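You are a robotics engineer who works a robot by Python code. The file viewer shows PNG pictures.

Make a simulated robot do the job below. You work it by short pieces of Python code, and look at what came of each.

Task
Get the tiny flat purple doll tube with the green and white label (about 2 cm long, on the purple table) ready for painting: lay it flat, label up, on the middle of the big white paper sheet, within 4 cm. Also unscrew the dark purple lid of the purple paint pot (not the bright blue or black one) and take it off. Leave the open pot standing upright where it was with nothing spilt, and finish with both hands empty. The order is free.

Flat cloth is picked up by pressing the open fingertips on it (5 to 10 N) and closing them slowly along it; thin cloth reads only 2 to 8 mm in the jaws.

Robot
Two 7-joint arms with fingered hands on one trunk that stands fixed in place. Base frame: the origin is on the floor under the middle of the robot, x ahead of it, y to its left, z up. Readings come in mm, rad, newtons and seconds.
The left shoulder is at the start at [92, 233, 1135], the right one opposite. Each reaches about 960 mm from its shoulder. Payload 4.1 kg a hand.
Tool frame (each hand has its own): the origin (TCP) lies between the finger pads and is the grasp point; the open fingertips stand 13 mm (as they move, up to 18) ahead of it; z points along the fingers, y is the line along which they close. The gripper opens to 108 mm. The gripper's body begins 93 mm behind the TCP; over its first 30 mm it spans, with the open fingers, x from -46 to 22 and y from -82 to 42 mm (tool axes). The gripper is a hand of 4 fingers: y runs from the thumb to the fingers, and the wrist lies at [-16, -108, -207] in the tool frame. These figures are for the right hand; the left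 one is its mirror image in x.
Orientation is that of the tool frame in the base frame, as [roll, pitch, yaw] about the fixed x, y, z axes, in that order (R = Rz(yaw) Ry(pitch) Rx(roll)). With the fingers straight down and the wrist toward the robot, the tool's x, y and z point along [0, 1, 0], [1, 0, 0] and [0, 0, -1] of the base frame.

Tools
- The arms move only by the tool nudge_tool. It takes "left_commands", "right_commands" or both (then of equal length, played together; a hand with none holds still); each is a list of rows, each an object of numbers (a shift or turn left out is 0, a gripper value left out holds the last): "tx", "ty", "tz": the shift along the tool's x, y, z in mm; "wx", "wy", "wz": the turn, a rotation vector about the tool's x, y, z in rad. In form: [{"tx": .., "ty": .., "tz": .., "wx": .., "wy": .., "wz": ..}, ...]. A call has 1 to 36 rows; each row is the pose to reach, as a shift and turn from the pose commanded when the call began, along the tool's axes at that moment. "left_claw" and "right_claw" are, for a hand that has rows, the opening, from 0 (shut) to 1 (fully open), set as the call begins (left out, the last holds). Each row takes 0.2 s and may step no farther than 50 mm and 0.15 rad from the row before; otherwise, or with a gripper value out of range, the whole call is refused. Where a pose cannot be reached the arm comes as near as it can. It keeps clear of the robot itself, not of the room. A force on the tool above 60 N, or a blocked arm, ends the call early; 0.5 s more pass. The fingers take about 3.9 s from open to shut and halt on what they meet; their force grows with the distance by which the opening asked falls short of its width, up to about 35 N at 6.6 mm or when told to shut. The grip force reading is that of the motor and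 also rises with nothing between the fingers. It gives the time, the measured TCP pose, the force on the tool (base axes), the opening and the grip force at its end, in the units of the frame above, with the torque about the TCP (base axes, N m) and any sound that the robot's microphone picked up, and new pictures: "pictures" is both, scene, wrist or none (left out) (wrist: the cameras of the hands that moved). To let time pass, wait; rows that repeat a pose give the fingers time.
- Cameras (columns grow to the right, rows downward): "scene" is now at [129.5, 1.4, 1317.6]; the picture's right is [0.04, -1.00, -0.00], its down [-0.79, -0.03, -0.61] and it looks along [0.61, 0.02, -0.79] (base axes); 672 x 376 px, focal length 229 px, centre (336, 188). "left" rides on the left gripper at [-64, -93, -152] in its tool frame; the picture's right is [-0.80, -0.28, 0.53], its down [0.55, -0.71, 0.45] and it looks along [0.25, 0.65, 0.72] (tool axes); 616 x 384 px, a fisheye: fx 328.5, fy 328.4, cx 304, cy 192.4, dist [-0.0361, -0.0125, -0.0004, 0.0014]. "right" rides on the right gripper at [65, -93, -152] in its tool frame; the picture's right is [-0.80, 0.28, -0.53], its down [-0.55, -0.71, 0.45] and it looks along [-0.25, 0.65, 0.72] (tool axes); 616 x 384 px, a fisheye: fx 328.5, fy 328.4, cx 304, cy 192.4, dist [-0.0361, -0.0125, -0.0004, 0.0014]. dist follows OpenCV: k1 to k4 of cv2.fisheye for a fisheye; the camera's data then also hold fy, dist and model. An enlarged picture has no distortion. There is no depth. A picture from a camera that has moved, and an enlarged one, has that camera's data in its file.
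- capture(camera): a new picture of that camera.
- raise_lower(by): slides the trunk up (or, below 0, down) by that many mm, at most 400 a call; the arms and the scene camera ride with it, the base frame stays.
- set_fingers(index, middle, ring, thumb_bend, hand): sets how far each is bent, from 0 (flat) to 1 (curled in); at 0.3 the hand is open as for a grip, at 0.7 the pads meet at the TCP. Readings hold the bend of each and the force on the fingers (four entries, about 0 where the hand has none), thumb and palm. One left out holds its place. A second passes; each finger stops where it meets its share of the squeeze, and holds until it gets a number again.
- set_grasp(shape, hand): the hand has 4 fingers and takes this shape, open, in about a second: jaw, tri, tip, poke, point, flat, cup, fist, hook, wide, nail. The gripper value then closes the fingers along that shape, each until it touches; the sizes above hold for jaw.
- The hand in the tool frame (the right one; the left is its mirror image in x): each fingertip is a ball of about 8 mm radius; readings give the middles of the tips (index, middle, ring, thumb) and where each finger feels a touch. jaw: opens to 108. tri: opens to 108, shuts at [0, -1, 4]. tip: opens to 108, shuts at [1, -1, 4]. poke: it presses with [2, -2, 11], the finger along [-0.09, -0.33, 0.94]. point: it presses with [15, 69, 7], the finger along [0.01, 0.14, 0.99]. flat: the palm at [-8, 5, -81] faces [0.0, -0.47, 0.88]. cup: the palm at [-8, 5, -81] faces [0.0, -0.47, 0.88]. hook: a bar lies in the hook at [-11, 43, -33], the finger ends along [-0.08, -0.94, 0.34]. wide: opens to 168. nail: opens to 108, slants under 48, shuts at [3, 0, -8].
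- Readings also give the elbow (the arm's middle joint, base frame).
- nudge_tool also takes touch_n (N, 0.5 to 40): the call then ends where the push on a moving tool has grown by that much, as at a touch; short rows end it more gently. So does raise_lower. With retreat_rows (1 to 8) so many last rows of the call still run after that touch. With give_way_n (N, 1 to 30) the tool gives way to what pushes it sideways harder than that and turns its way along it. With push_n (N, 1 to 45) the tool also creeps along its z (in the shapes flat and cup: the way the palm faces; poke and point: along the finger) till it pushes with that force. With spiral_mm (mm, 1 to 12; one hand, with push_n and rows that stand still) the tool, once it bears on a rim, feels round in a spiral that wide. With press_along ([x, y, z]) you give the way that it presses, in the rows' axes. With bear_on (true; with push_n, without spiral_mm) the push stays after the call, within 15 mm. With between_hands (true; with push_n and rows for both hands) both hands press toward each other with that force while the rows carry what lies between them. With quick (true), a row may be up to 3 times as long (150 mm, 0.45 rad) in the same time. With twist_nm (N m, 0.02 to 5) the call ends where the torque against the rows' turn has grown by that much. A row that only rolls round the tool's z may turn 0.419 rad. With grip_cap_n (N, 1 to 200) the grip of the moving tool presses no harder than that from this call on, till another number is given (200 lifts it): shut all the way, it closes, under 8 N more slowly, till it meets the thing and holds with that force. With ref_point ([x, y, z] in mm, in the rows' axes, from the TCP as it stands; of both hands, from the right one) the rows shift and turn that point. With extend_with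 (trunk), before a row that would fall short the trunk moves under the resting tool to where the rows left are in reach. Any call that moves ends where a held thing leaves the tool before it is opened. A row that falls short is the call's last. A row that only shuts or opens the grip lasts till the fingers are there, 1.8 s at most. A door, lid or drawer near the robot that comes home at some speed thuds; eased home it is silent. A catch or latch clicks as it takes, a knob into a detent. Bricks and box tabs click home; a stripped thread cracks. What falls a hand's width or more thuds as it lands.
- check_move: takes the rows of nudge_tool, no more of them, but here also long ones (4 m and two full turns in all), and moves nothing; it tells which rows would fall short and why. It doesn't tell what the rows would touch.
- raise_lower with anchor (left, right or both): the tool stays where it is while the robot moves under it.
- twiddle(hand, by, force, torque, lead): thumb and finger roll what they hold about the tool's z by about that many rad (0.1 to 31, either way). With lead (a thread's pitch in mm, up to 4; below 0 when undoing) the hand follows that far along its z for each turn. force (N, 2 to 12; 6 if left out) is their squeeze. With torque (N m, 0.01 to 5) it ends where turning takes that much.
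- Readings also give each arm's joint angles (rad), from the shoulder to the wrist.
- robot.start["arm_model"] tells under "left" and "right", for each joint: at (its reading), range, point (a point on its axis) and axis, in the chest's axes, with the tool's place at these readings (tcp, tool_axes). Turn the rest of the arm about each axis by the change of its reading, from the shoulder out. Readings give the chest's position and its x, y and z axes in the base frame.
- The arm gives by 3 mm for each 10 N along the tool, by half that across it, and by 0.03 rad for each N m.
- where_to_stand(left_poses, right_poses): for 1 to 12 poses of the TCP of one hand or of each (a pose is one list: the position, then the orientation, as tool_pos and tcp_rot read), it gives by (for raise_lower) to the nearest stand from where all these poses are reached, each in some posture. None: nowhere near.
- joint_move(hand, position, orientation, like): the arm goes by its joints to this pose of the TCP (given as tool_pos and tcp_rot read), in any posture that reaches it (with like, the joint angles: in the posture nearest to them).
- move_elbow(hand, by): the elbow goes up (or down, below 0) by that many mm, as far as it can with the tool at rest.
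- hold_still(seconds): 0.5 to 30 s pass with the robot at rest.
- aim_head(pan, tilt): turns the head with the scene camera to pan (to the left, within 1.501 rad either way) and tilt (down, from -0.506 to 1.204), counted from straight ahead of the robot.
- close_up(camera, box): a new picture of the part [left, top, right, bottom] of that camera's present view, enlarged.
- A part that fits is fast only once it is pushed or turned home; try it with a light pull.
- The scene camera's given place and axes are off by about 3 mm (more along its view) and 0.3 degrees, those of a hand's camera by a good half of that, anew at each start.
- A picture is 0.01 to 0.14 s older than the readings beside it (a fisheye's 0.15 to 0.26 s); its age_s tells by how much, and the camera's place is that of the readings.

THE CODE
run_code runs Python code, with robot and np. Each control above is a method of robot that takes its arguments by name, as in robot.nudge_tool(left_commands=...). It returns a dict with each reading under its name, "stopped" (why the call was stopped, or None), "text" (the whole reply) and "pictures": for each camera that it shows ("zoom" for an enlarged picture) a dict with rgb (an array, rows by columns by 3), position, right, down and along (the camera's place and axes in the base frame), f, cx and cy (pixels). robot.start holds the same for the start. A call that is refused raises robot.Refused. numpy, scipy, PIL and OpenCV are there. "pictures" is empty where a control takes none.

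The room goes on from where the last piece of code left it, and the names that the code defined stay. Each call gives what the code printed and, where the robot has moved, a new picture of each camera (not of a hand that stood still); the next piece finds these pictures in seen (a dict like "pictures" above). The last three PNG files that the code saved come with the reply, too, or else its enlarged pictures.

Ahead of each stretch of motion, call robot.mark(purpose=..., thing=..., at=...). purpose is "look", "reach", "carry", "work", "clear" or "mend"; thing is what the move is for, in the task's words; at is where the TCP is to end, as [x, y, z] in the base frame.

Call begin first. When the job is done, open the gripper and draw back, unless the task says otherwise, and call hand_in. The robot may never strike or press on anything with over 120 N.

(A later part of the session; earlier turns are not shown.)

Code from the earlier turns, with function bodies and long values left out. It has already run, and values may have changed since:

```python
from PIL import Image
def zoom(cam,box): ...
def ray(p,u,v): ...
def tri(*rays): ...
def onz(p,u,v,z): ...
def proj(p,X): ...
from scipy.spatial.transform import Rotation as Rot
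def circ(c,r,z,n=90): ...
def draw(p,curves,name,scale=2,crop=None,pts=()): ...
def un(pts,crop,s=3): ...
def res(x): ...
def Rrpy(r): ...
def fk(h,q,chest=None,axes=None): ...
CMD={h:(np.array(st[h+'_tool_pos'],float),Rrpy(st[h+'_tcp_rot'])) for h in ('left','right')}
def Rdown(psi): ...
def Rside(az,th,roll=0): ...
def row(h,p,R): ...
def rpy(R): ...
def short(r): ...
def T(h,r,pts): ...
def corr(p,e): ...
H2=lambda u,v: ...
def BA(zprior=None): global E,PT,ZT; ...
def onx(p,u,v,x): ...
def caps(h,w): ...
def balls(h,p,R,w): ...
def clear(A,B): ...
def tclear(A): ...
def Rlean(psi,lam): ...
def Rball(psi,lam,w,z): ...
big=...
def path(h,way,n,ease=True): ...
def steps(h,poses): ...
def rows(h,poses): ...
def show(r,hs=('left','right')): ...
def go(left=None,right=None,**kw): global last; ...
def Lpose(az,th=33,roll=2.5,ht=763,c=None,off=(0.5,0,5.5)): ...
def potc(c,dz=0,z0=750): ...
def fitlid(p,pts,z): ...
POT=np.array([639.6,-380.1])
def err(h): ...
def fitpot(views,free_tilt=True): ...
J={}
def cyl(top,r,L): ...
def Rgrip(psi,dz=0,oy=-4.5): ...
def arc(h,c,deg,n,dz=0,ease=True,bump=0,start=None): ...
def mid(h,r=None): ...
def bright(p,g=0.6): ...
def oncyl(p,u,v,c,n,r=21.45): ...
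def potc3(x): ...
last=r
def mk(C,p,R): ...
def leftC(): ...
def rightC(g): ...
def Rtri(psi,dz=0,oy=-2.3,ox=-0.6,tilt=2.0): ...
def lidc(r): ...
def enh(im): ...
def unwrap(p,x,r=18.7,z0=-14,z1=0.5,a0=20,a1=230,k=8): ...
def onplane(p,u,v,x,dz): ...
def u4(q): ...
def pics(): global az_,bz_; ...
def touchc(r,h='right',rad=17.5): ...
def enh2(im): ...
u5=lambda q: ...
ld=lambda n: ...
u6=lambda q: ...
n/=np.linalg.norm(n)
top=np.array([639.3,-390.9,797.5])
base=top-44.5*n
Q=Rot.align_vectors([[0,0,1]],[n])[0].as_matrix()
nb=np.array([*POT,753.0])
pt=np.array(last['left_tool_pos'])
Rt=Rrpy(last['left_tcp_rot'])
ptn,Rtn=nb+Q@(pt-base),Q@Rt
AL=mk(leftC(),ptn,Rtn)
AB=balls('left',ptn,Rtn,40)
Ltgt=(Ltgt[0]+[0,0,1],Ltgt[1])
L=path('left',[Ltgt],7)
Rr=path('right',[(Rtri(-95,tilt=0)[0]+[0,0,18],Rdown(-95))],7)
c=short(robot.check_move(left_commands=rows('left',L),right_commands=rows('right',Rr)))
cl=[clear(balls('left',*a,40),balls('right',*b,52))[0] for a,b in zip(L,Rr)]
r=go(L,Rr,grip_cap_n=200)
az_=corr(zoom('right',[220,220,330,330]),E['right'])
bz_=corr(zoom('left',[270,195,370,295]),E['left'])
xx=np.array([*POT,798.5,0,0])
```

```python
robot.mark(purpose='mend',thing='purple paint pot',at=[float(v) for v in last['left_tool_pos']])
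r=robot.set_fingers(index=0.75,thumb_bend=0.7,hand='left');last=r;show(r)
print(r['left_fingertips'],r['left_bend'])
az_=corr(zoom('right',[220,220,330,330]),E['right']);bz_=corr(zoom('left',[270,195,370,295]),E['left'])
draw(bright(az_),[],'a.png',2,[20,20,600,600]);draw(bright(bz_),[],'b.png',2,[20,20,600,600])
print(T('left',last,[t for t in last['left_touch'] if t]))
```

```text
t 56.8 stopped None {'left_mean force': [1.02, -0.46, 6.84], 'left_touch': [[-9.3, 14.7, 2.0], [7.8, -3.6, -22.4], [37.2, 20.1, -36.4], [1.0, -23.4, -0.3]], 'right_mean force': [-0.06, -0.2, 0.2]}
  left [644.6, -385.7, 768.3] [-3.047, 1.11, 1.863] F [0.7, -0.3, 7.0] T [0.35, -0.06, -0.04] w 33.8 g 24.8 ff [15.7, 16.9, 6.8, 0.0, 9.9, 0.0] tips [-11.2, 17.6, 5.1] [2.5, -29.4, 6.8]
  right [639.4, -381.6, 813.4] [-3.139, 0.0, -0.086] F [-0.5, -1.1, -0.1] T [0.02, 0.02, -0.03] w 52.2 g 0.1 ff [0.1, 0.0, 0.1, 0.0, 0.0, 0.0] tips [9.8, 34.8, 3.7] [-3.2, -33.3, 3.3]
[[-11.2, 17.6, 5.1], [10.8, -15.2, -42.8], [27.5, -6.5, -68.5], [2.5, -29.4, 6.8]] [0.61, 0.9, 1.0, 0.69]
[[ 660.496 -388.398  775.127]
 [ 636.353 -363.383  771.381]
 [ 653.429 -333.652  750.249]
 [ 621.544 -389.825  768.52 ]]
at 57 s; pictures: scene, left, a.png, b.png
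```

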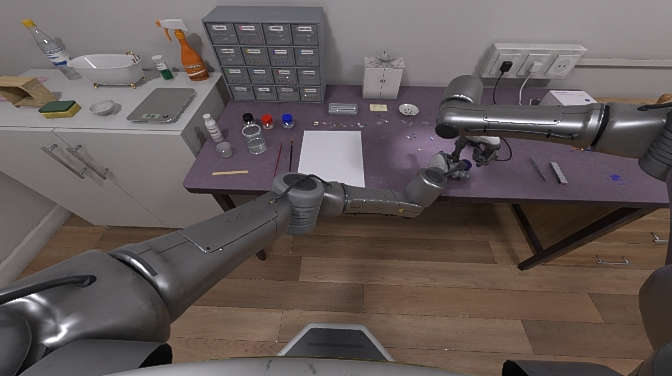

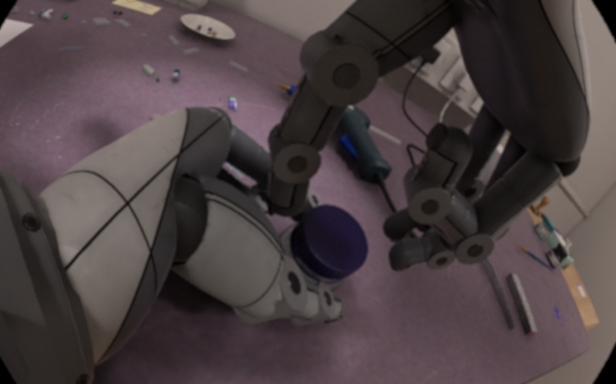

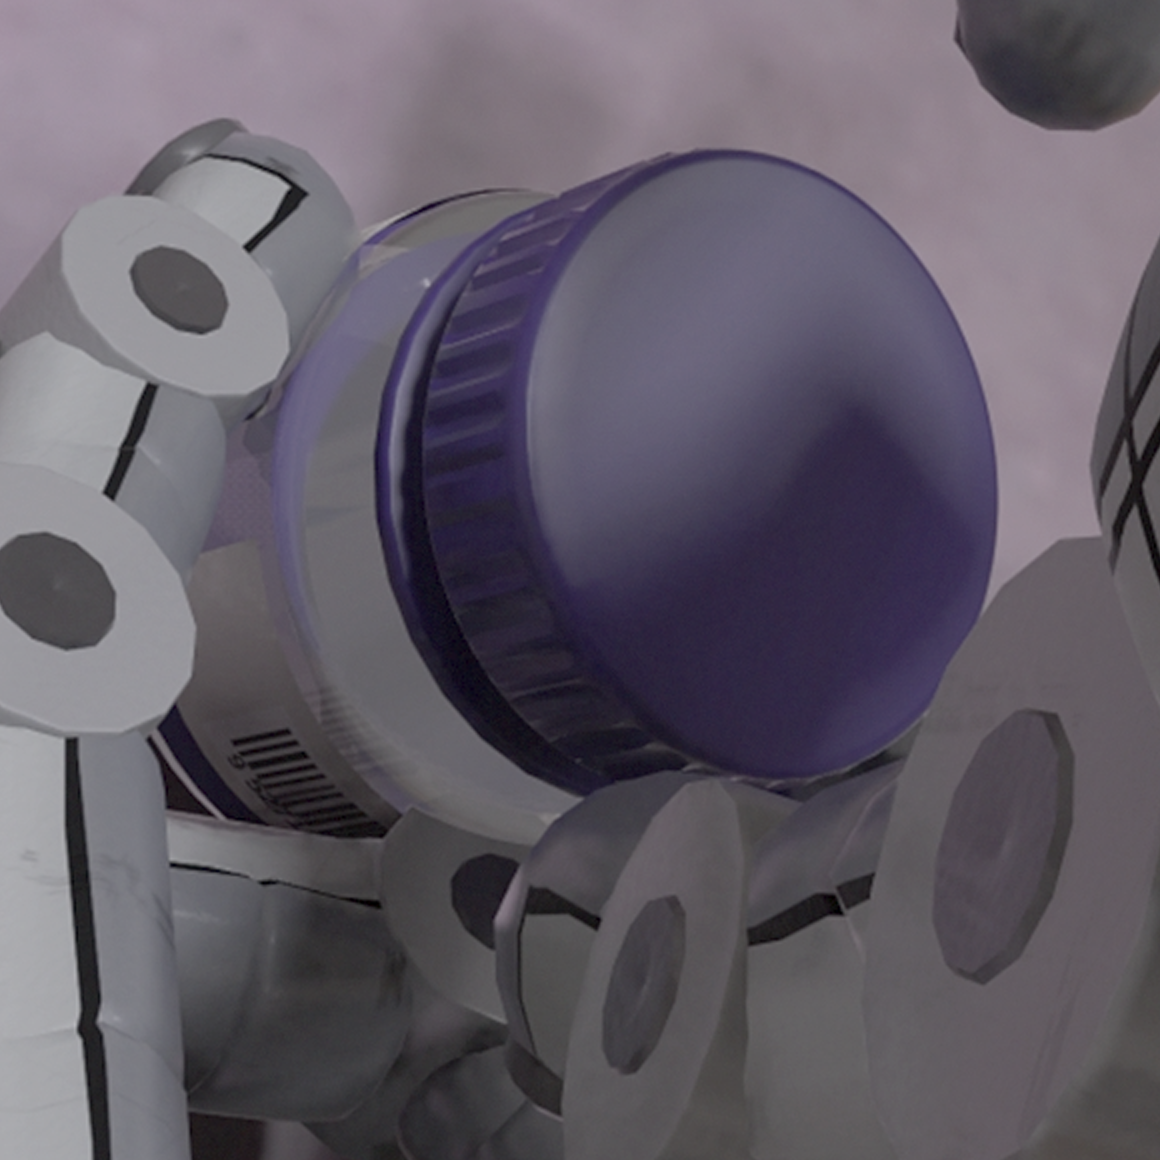

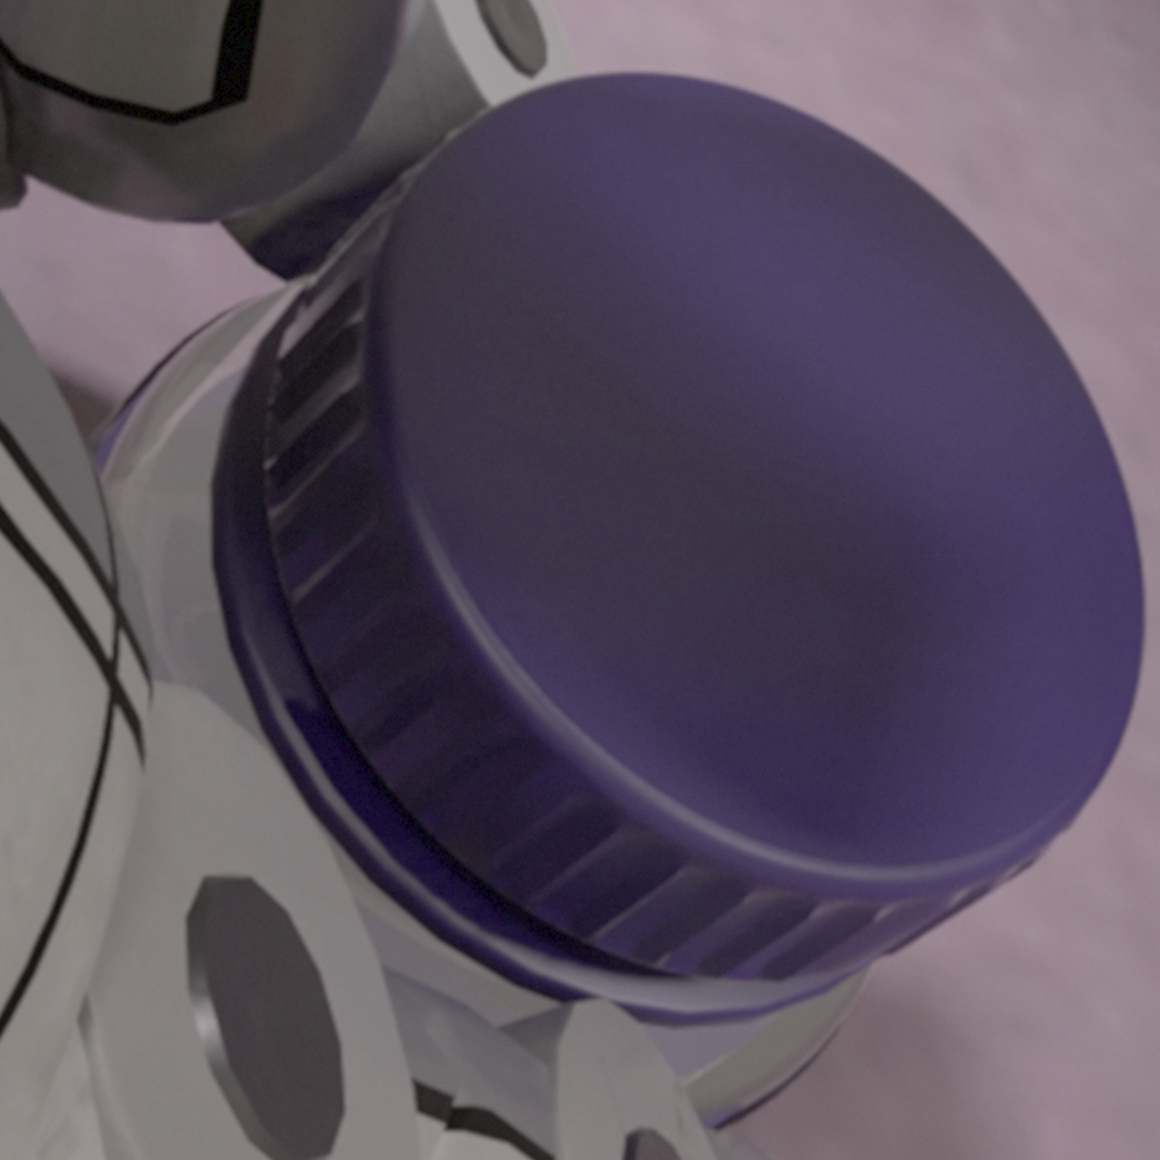

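```python
pL,RLc=CMD['left'];pR,RRc=CMD['right']
us=[0.3,0.65,1,1,1,1,1]
robot.mark(purpose='mend',thing='purple paint pot',at=[float(v) for v in pL+[0,0,5]])
r=go([(pL+[0,0,4*u],RLc) for u in us],[(pR+[0,0,12*u],RRc) for u in us],left_claw=0.0,grip_cap_n=200)
print(r['left_fingertips'],r['left_bend'],r['left_shape'])
def pics2(rb=[220,220,330,330],lb=[265,190,375,300]):
    global az_,bz_
    az_=corr(zoom('right',rb),E['right']);bz_=corr(zoom('left',lb),E['left'])
    draw(bright(az_),[],'a.png',2,[20,20,600,600]);draw(bright(bz_),[],'b.png',2,[20,20,600,600])
    for h in ('left','right'):
        if h+'_touch' in last: print(h,T(h,last,[t for t in last[h+'_touch'] if t]))
pics2()
```

```text
t 58.7 stopped None {'left_mean force': [-0.06, 0.33, -0.45], 'left_touch': [[-2.3, 27.1, 3.1], [7.8, 14.0, -30.0], None, [0.1, -8.3, -2.4]], 'right_mean force': [-0.14, 0.16, 0.15], "left joints allow a turn about the tool's z of": [0.175, -0.873], "right joints allow a turn about the tool's z of": [0.524, -2.094]}
  left [645.9, -386.5, 770.4] [-3.035, 1.116, 1.877] F [0.1, 0.1, 0.3] T [-0.01, 0.0, -0.01] w 27.3 g 35.0 ff [29.7, 4.7, 0.0, 0.0, 29.6, 0.0] tips [-1.7, 30.5, 4.8] [0.1, -11.9, 4.1]
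  right [639.7, -383.0, 824.4] [-3.139, 0.0, -0.086] F [0.2, 0.1, 0.4] T [0.0, -0.01, 0.01] w 52.2 g 0.0 ff [0.0, 0.0, 0.0, 0.0, 0.0, 0.0] tips [9.8, 34.8, 3.7] [-3.2, -33.3, 3.3]
[[-1.7, 30.5, 4.8], [8.9, -1.7, -62.1], [27.0, -3.7, -71.2], [0.1, -11.9, 4.1]] [0.53, 1.0, 1.0, 0.68] tip
left [[ 673.198 -384.55   769.846]
 [ 653.509 -353.799  775.842]
 [ 637.376 -386.068  771.746]]
at 59 s; pictures: scene, right, left, a.png, b.png
```

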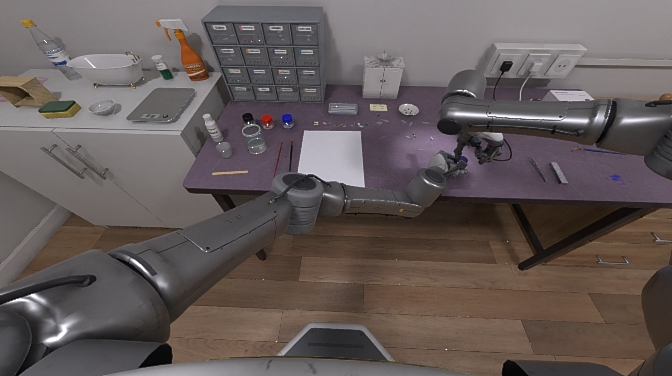

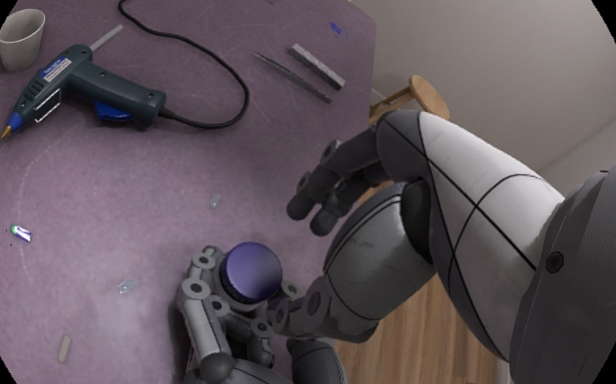

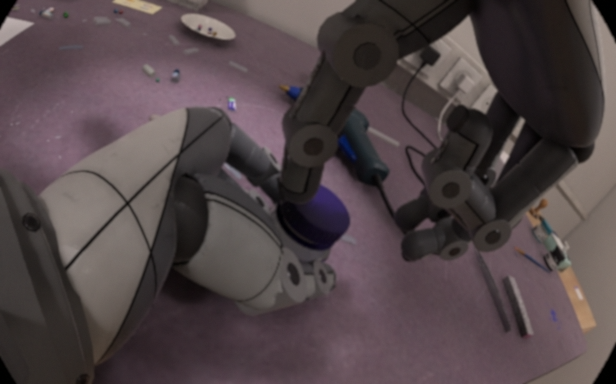

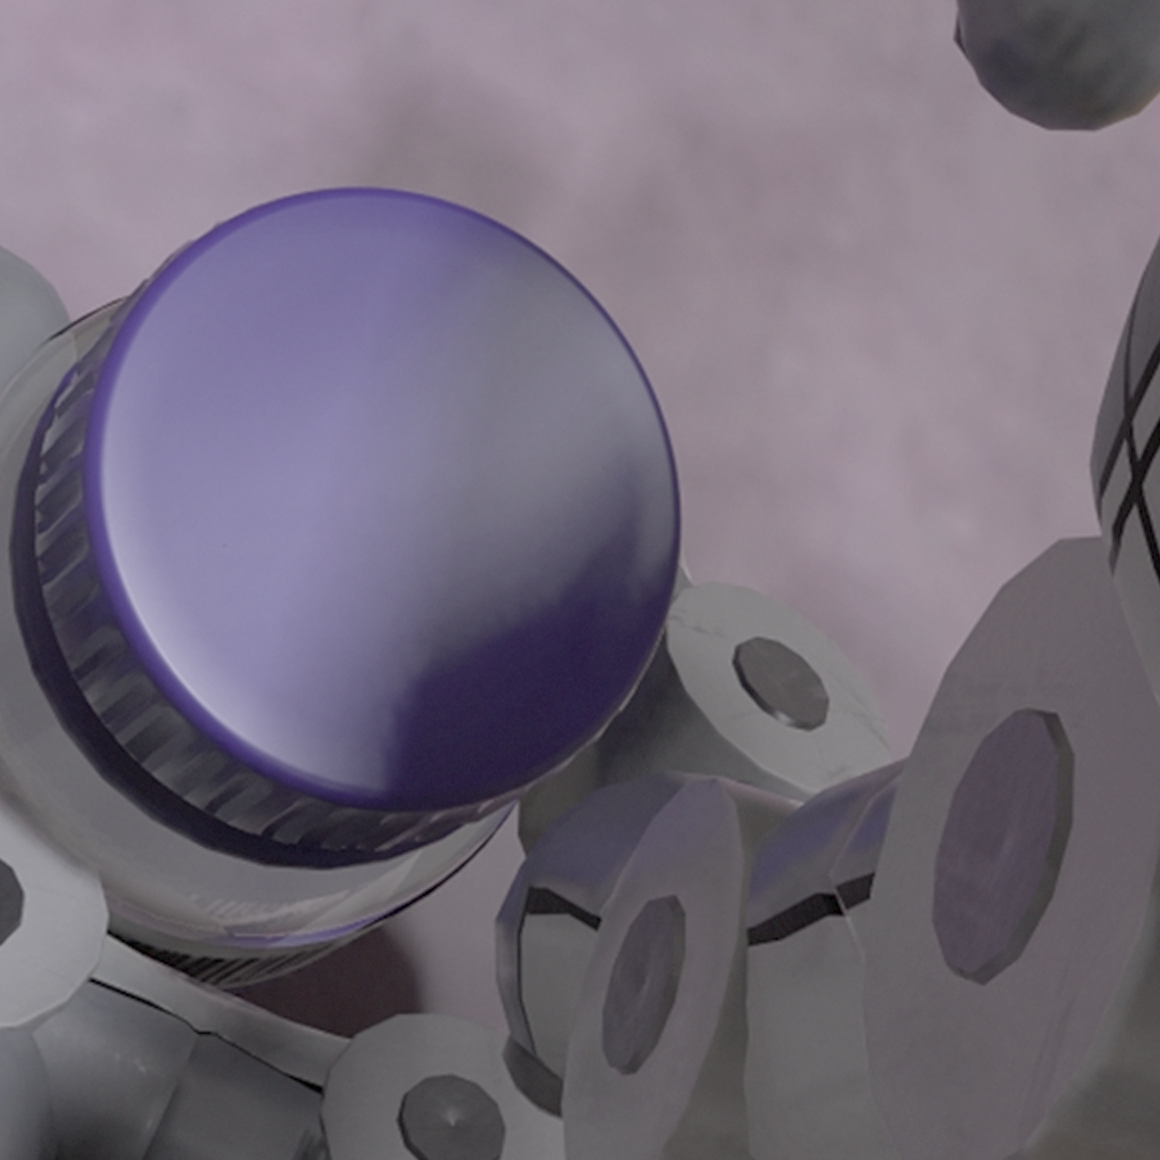

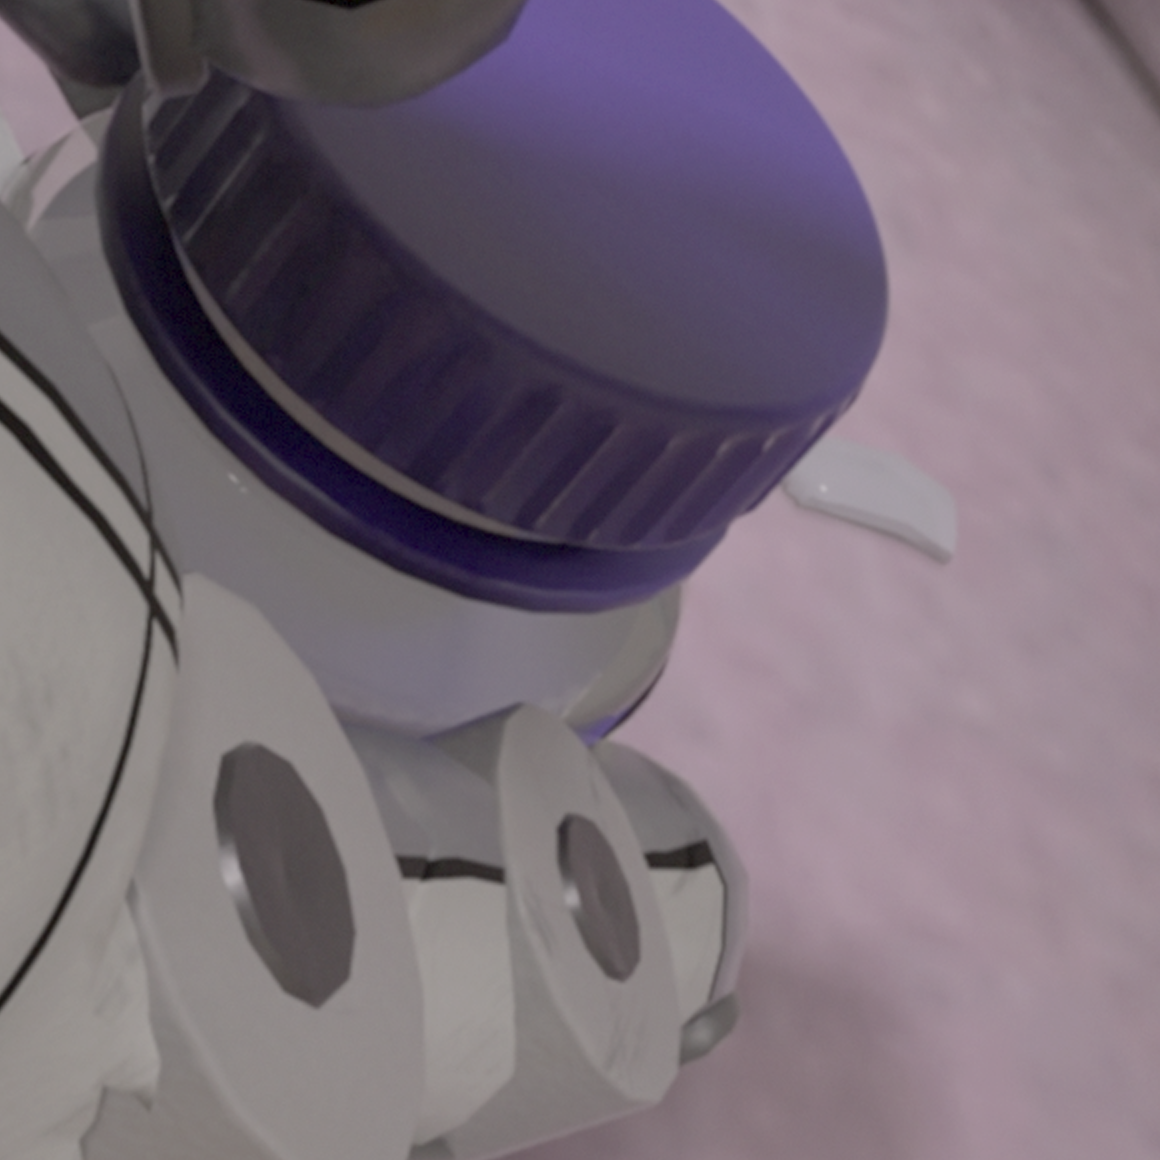

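```python
r=robot.set_fingers(middle=0.93,hand='left');last=r;show(r)
print(r['left_fingertips'],r['left_bend'])
pics2([185,215,305,335],[255,165,375,285])
```

```text
t 59.6 stopped None {'left_mean force': [0.03, 0.01, -0.54], 'left_touch': [[-5.0, 29.7, 1.2], [6.4, 16.6, -27.7], None, [-0.9, -6.6, -0.6]], 'right_mean force': [0.2, 0.04, 0.22]}
  left [645.8, -386.5, 770.4] [-3.035, 1.116, 1.877] F [0.4, 0.1, 0.0] T [-0.01, -0.01, 0.03] w 28.8 g 49.9 ff [39.0, 33.0, 0.0, 0.0, 29.3, 0.0] tips [-5.6, 32.2, 4.3] [-0.5, -10.9, 4.2]
  right [639.7, -382.9, 824.4] [-3.139, 0.0, -0.086] F [-0.2, -0.3, -0.2] T [0.0, 0.03, 0.02] w 52.2 g 0.1 ff [0.0, 0.0, 0.0, 0.0, 0.0, 0.0] tips [9.8, 34.8, 3.7] [-3.2, -33.3, 3.3]
[[-5.6, 32.2, 4.3], [10.0, -6.0, -54.4], [27.0, -3.7, -71.2], [-0.5, -10.9, 4.2]] [0.51, 0.95, 1.0, 0.69]
left [[ 675.677 -383.459  772.98 ]
 [ 656.52  -355.876  775.974]
 [ 639.371 -387.723  771.779]]
at 60 s; pictures: scene, a.png, b.png
```

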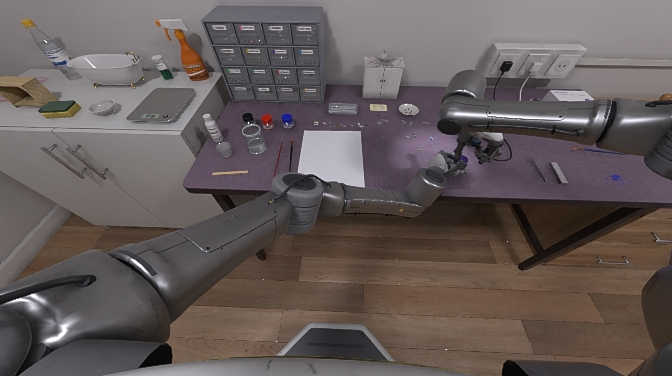

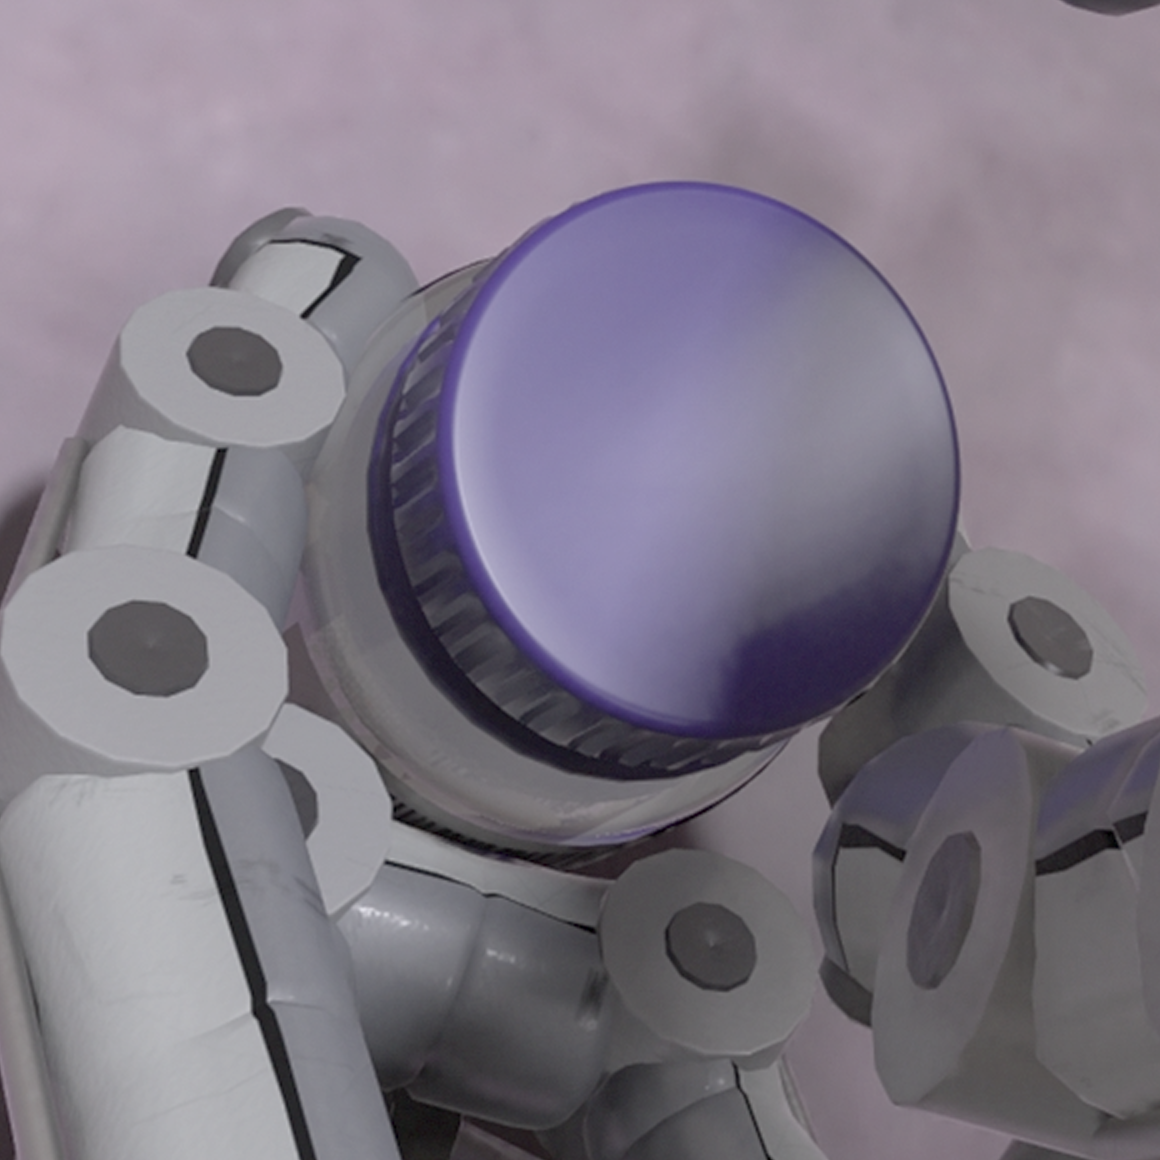

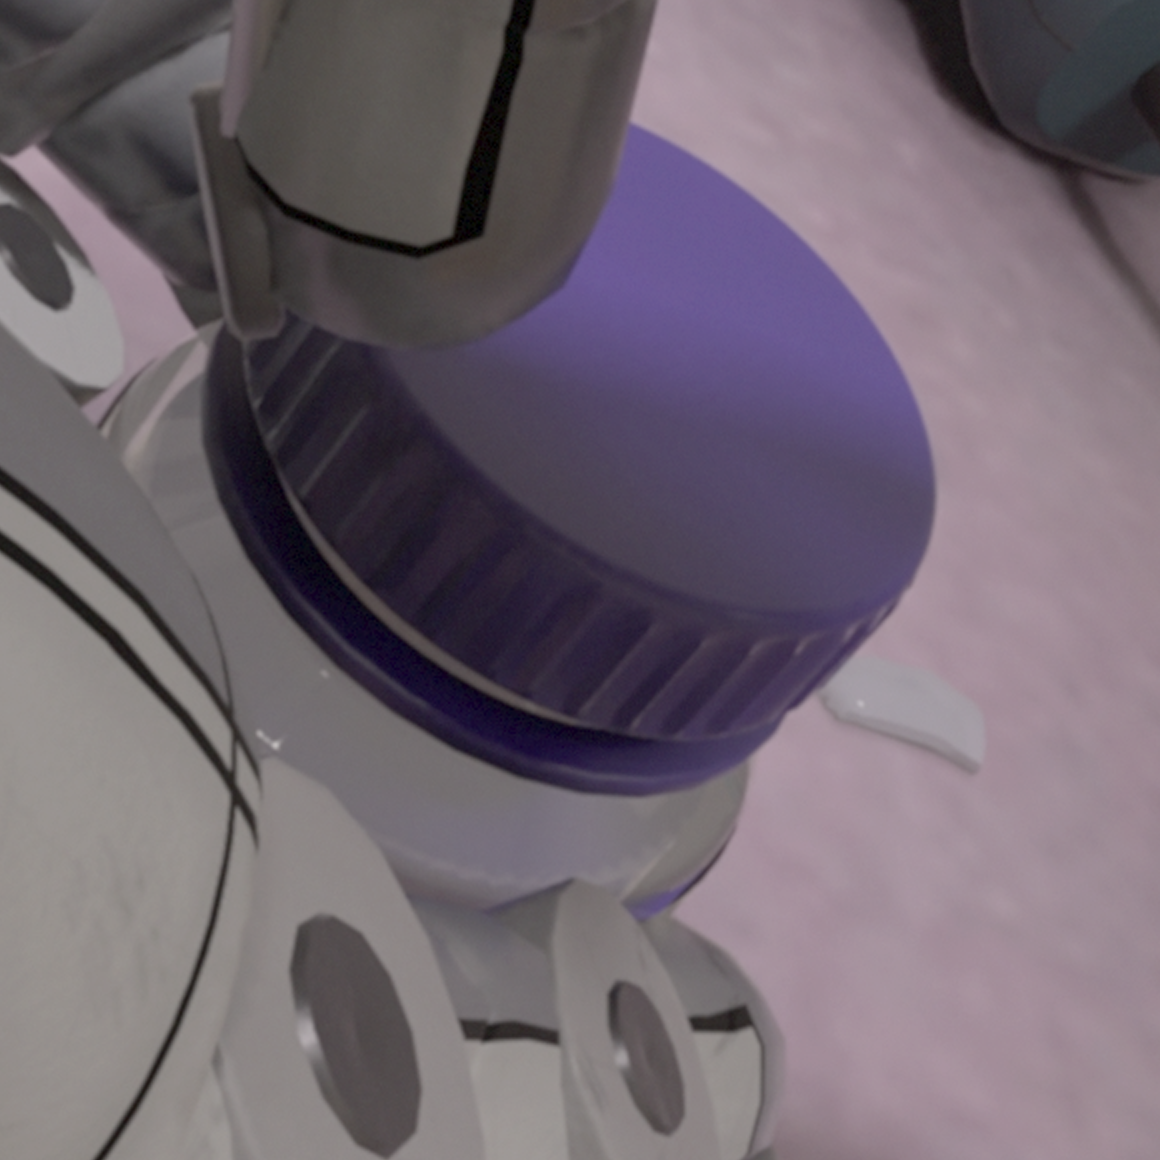

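```python
U2=lambda q:un(q,(20,20),2)
Ar={'top':U2([(680,181),(570,210),(485,285),(440,410),(455,540),(520,660),(620,725),(730,738),(850,698),(930,600),(960,470),(925,335),(850,243),(760,192)]),
    'lb':U2([(393,490),(420,600),(490,700),(580,755),(660,768)]),
    'lt':U2([(303,570),(335,680),(410,775),(510,835),(610,843),(710,805),(780,745),(470,264)])}
Bl={'top':U2([(635,124),(750,193),(850,290),(915,400),(935,495),(912,580),(800,625),(660,603),(530,530),(420,425)]),
    'lb':U2([(250,400),(295,510),(380,610),(480,682),(590,727),(700,740),(770,722)]),
    'lt':U2([(205,325),(140,375),(100,425),(660,912),(715,860),(748,780)])}
x5=fitpot([(az_,Ar),(bz_,Bl)]);fitpot([(bz_,Bl)])
pt=np.array(last['left_tool_pos']);Rt=Rrpy(last['left_tcp_rot'])
for k,(p,uv,xx) in dict(idip=(az_,(235,360),-13.5),ipip=(az_,(148,648),-16.5),mdip=(az_,(711,946),2.5),tip=(az_,(1050,637),-10.5),tmcp=(bz_,(356,1035),-13)).items():
    J[k]=onx(p,*U2([uv])[0],xx);W=pt+Rt@J[k];d=W[:2]-x5[:2];print(k,J[k],W,np.linalg.norm(d),np.degrees(np.arctan2(d[1],d[0])))
print(onx(bz_,*U2([(646,1058)])[0],-10.5))
LID=x5[:3]-[0,0,4.3]
AL=mk(leftC(),pt,Rt);AB=balls('left',pt,Rt,30)
for psi in range(-125,41,10):
    print(psi,'closed',clear(AL,mk(rightC(0),*Rtri(psi,tilt=0))),'open',clear(AL,mk(rightC(4),*Rtri(psi,tilt=0))),'big',clear(AB,big(balls('right',*Rtri(psi,tilt=0),45)))[:2])
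```

```text
[ 656.404 -376.122  802.181    0.005    0.029   18.564] 0.31425189904774953
[ 524.586 -292.357  889.911   -0.687    0.359   16.113] 0.276393673208908
idip [-13.5    39.923 -10.115] [ 684.89  -374.887  785.08 ] 28.512477256289607 2.481714871914337
ipip [-16.5    43.742 -37.671] [ 684.394 -350.993  799.633] 37.614380196521175 41.916379755265226
mdip [  2.5     0.547 -37.695] [ 639.677 -352.025  784.593] 29.333039594601594 124.76742511436346
tip [-10.5   -22.102 -17.299] [ 622.696 -380.22   788.422] 33.95671484264862 -173.06824115326597
tmcp [-13.    -33.632 -51.296] [ 606.058 -353.626  806.056] 55.14294458109753 155.92409667864726
[-10.5   -23.125 -17.777]
-125 closed (-4.0, 'iprox', 'tnail') open (-7.8, 'iprox', 'tnail') big (24.0, 'palm1')
-115 closed (-2.2, 'iprox', 'tnail') open (-5.2, 'iprox', 'tnail') big (20.5, 'palm1')
-105 closed (1.2, 'iprox', 'tnail') open (-1.0, 'iprox', 'tnail') big (18.0, 'palm1')
-95 closed (5.5, 'iprox', 'tnail') open (3.8, 'iprox', 'ttip') big (16.9, 'palm1')
-85 closed (5.3, 'mmid', 'tnail') open (5.8, 'mmid', 'tnail') big (17.1, 'palm1')
-75 closed (4.5, 'mtip', 'tnail') open (3.3, 'mtip', 'tnail') big (18.7, 'palm1')
-65 closed (4.3, 'mtip', 'tnail') open (2.6, 'mtip', 'tnail') big (21.1, 'palm1')
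-55 closed (4.4, 'mtip', 'tnail') open (2.8, 'mtip', 'tnail') big (24.4, 'palm1')
-45 closed (4.3, 'mtip', 'tnail') open (2.8, 'mtip', 'tnail') big (24.3, 'tmeta')
-35 closed (2.9, 'tmid', 'tnail') open (0.6, 'tmid', 'tnail') big (24.6, 'tmeta')
-25 closed (1.0, 'tmid', 'tnail') open (-1.4, 'tmid', 'tnail') big (25.7, 'tmeta')
-15 closed (1.1, 'tmid', 'tnail') open (-1.1, 'tmid', 'tnail') big (26.9, 'cam')
-5 closed (0.5, 'imid', 'itip') open (-1.3, 'tmid', 'tnail') big (17.5, 'cam')
5 closed (-0.6, 'imid', 'itip') open (-2.0, 'imid', 'itip') big (15.7, 'cam')
15 closed (-0.9, 'imid', 'itip') open (-3.3, 'imid', 'itip') big (22.1, 'cam')
25 closed (-0.9, 'iprox', 'itip') open (-3.8, 'iprox', 'itip') big (26.1, 'iprox')
35 closed (-0.8, 'iprox', 'itip') open (-3.9, 'iprox', 'itip') big (22.0, 'iprox')
at 60 s; pictures: none, as the robot has not moved
```

```python
LID=np.array([656.4,-376.1,797.8])
p,R=Rtri(-94,oy=-3.5,tilt=-1.0)
eR=err('right');print(eR)
robot.mark(purpose='reach',thing='dark purple lid',at=[float(v) for v in p])
r=go(right=path('right',[(p+[-2,-1,19]-0.7*eR,R),(p-0.7*eR,R)],6),touch_n=3)
print(err('right'),T('right',r,r['right_fingertips'])[[0,1,3]])
if not r['stopped']:
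    robot.mark(purpose='work',thing='dark purple lid',at=[float(v) for v in p])
    r=go(right=[CMD['right']],right_claw=0.0,grip_cap_n=14)
    print(r['right_fingertips'],lidc(r),touchc(r))
    a_prev=corr(zoom('right',[240,220,340,320]),E['right']);b_prev=corr(zoom('left',[265,175,365,275]),E['left'])
    c=lidc(r)[:2]-err('right')[:2]
    r=go(right=arc('right',c,6,2),twist_nm=0.8)
    print(r['right_fingertips'],lidc(r),touchc(r))
def pics():
    global az_,bz_
    az_=corr(zoom('right',[240,220,340,320]),E['right']);bz_=corr(zoom('left',[265,175,365,275]),E['left'])
    Image.fromarray(np.hstack([bright(q)['rgb'] for q in (a_prev,az_)])).resize((1848,924),Image.BICUBIC).save('a.png')
    Image.fromarray(np.hstack([bright(q)['rgb'] for q in (b_prev,bz_)])).resize((1848,924),Image.BICUBIC).save('b.png')
    for h in ('left','right'):
        if h+'_touch' in last: print(h,T(h,last,[t for t in last[h+'_touch'] if t]))
pics()
```

```text
[-0.297 -0.456 -3.4  ]
t 61.4 stopped None {'left_touch': [[-3.7, 29.7, 1.5], [7.0, 16.7, -26.5], None, [-0.8, -6.9, -0.9]], "right joints allow a turn about the tool's z of": [0.524, -2.094]}
  left [645.9, -386.5, 770.4] [-3.035, 1.116, 1.877] F [-0.3, 0.4, -0.4] T [-0.02, -0.03, 0.02] w 28.8 g 51.0 ff [39.1, 33.4, 0.0, 0.1, 29.3, 0.1] tips [-5.6, 32.2, 4.3] [-0.5, -10.9, 4.2]
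  right [657.6, -379.4, 802.7] [3.122, 0.0, -0.069] F [-0.4, 0.6, -0.9] T [0.03, -0.02, -0.01] w 52.2 g 0.1 ff [0.1, 0.0, 0.1, 0.0, 0.1, 0.1] tips [9.8, 34.8, 3.7] [-3.2, -33.3, 3.3]
[ 0.633 -0.148 -1.041] [[ 664.973 -414.859  799.682]
 [ 644.525 -411.948  799.353]
 [ 656.699 -346.029  798.748]]
t 63.5 stopped None {'left_mean force': [0.11, 0.25, -0.75], 'left_touch': [[-4.5, 30.5, 0.9], [7.9, 16.3, -27.5], None, [-0.1, -7.1, -0.3]], 'right_mean force': [-0.11, -0.21, 0.1], 'right_touch': [[6.8, 13.1, 3.7], [-7.0, 14.4, 3.8], None, [-1.7, -22.1, 2.0]], "right joints allow a turn about the tool's z of": [0.524, -2.094]}
  left [645.9, -386.4, 770.3] [-3.035, 1.116, 1.877] F [0.9, 0.6, -0.5] T [0.06, -0.01, 0.01] w 28.8 g 51.1 ff [39.1, 33.8, 0.0, 0.0, 29.2, 0.1] tips [-5.6, 32.2, 4.3] [-0.5, -10.9, 4.2]
  right [657.3, -379.5, 802.5] [3.122, 0.001, -0.069] F [-0.1, -0.4, 0.4] T [-0.02, 0.06, 0.01] w 29.5 g 10.2 ff [3.6, 4.0, 0.1, 0.1, 6.6, 0.0] tips [9.0, 17.5, 3.8] [-1.6, -27.5, 3.0]
[[9.0, 17.5, 3.8], [-8.7, 18.1, 3.8], [-26.8, -7.3, -63.9], [-1.6, -27.5, 3.0]] [ 656.974 -375.702   23.391] [ 656.136 -376.341]
t 64.4 stopped None {'left_touch': [[-3.7, 29.9, 1.0], [7.0, 17.6, -26.7], None, [0.4, -6.7, -1.1]], 'right_touch': [[8.0, 13.1, 4.4], [-7.7, 13.9, 4.6], None, [-2.1, -22.5, 3.5]], "right joints allow a turn about the tool's z of": [0.698, -1.92]}
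  left [645.9, -386.4, 770.5] [-3.034, 1.119, 1.879] F [-0.6, 0.6, 0.1] T [-0.01, 0.02, 0.13] w 29.0 g 50.7 ff [37.8, 32.9, 0.0, 0.0, 29.9, 0.0] tips [-5.6, 32.2, 4.3] [-0.5, -10.9, 4.2]
  right [657.3, -379.1, 802.8] [3.123, 0.006, 0.025] F [1.0, 0.3, 0.0] T [0.01, 0.01, -0.1] w 29.5 g 13.7 ff [5.5, 6.0, 0.0, 0.0, 11.5, 0.0] tips [9.7, 17.7, 4.0] [-1.6, -27.5, 3.0]
[[9.7, 17.7, 4.0], [-9.7, 19.2, 3.9], [-27.0, -4.8, -70.7], [-1.6, -27.5, 3.0]] [ 655.517 -375.901   23.897] [ 656.42  -375.971]
left [[ 675.762 -382.559  771.993]
 [ 657.65  -356.174  774.967]
 [ 639.117 -386.664  770.932]]
right [[ 665.602 -392.076  798.596]
 [ 649.926 -393.272  798.505]
 [ 654.616 -356.729  798.895]]
at 64 s; pictures: scene, right, a.png, b.png
```

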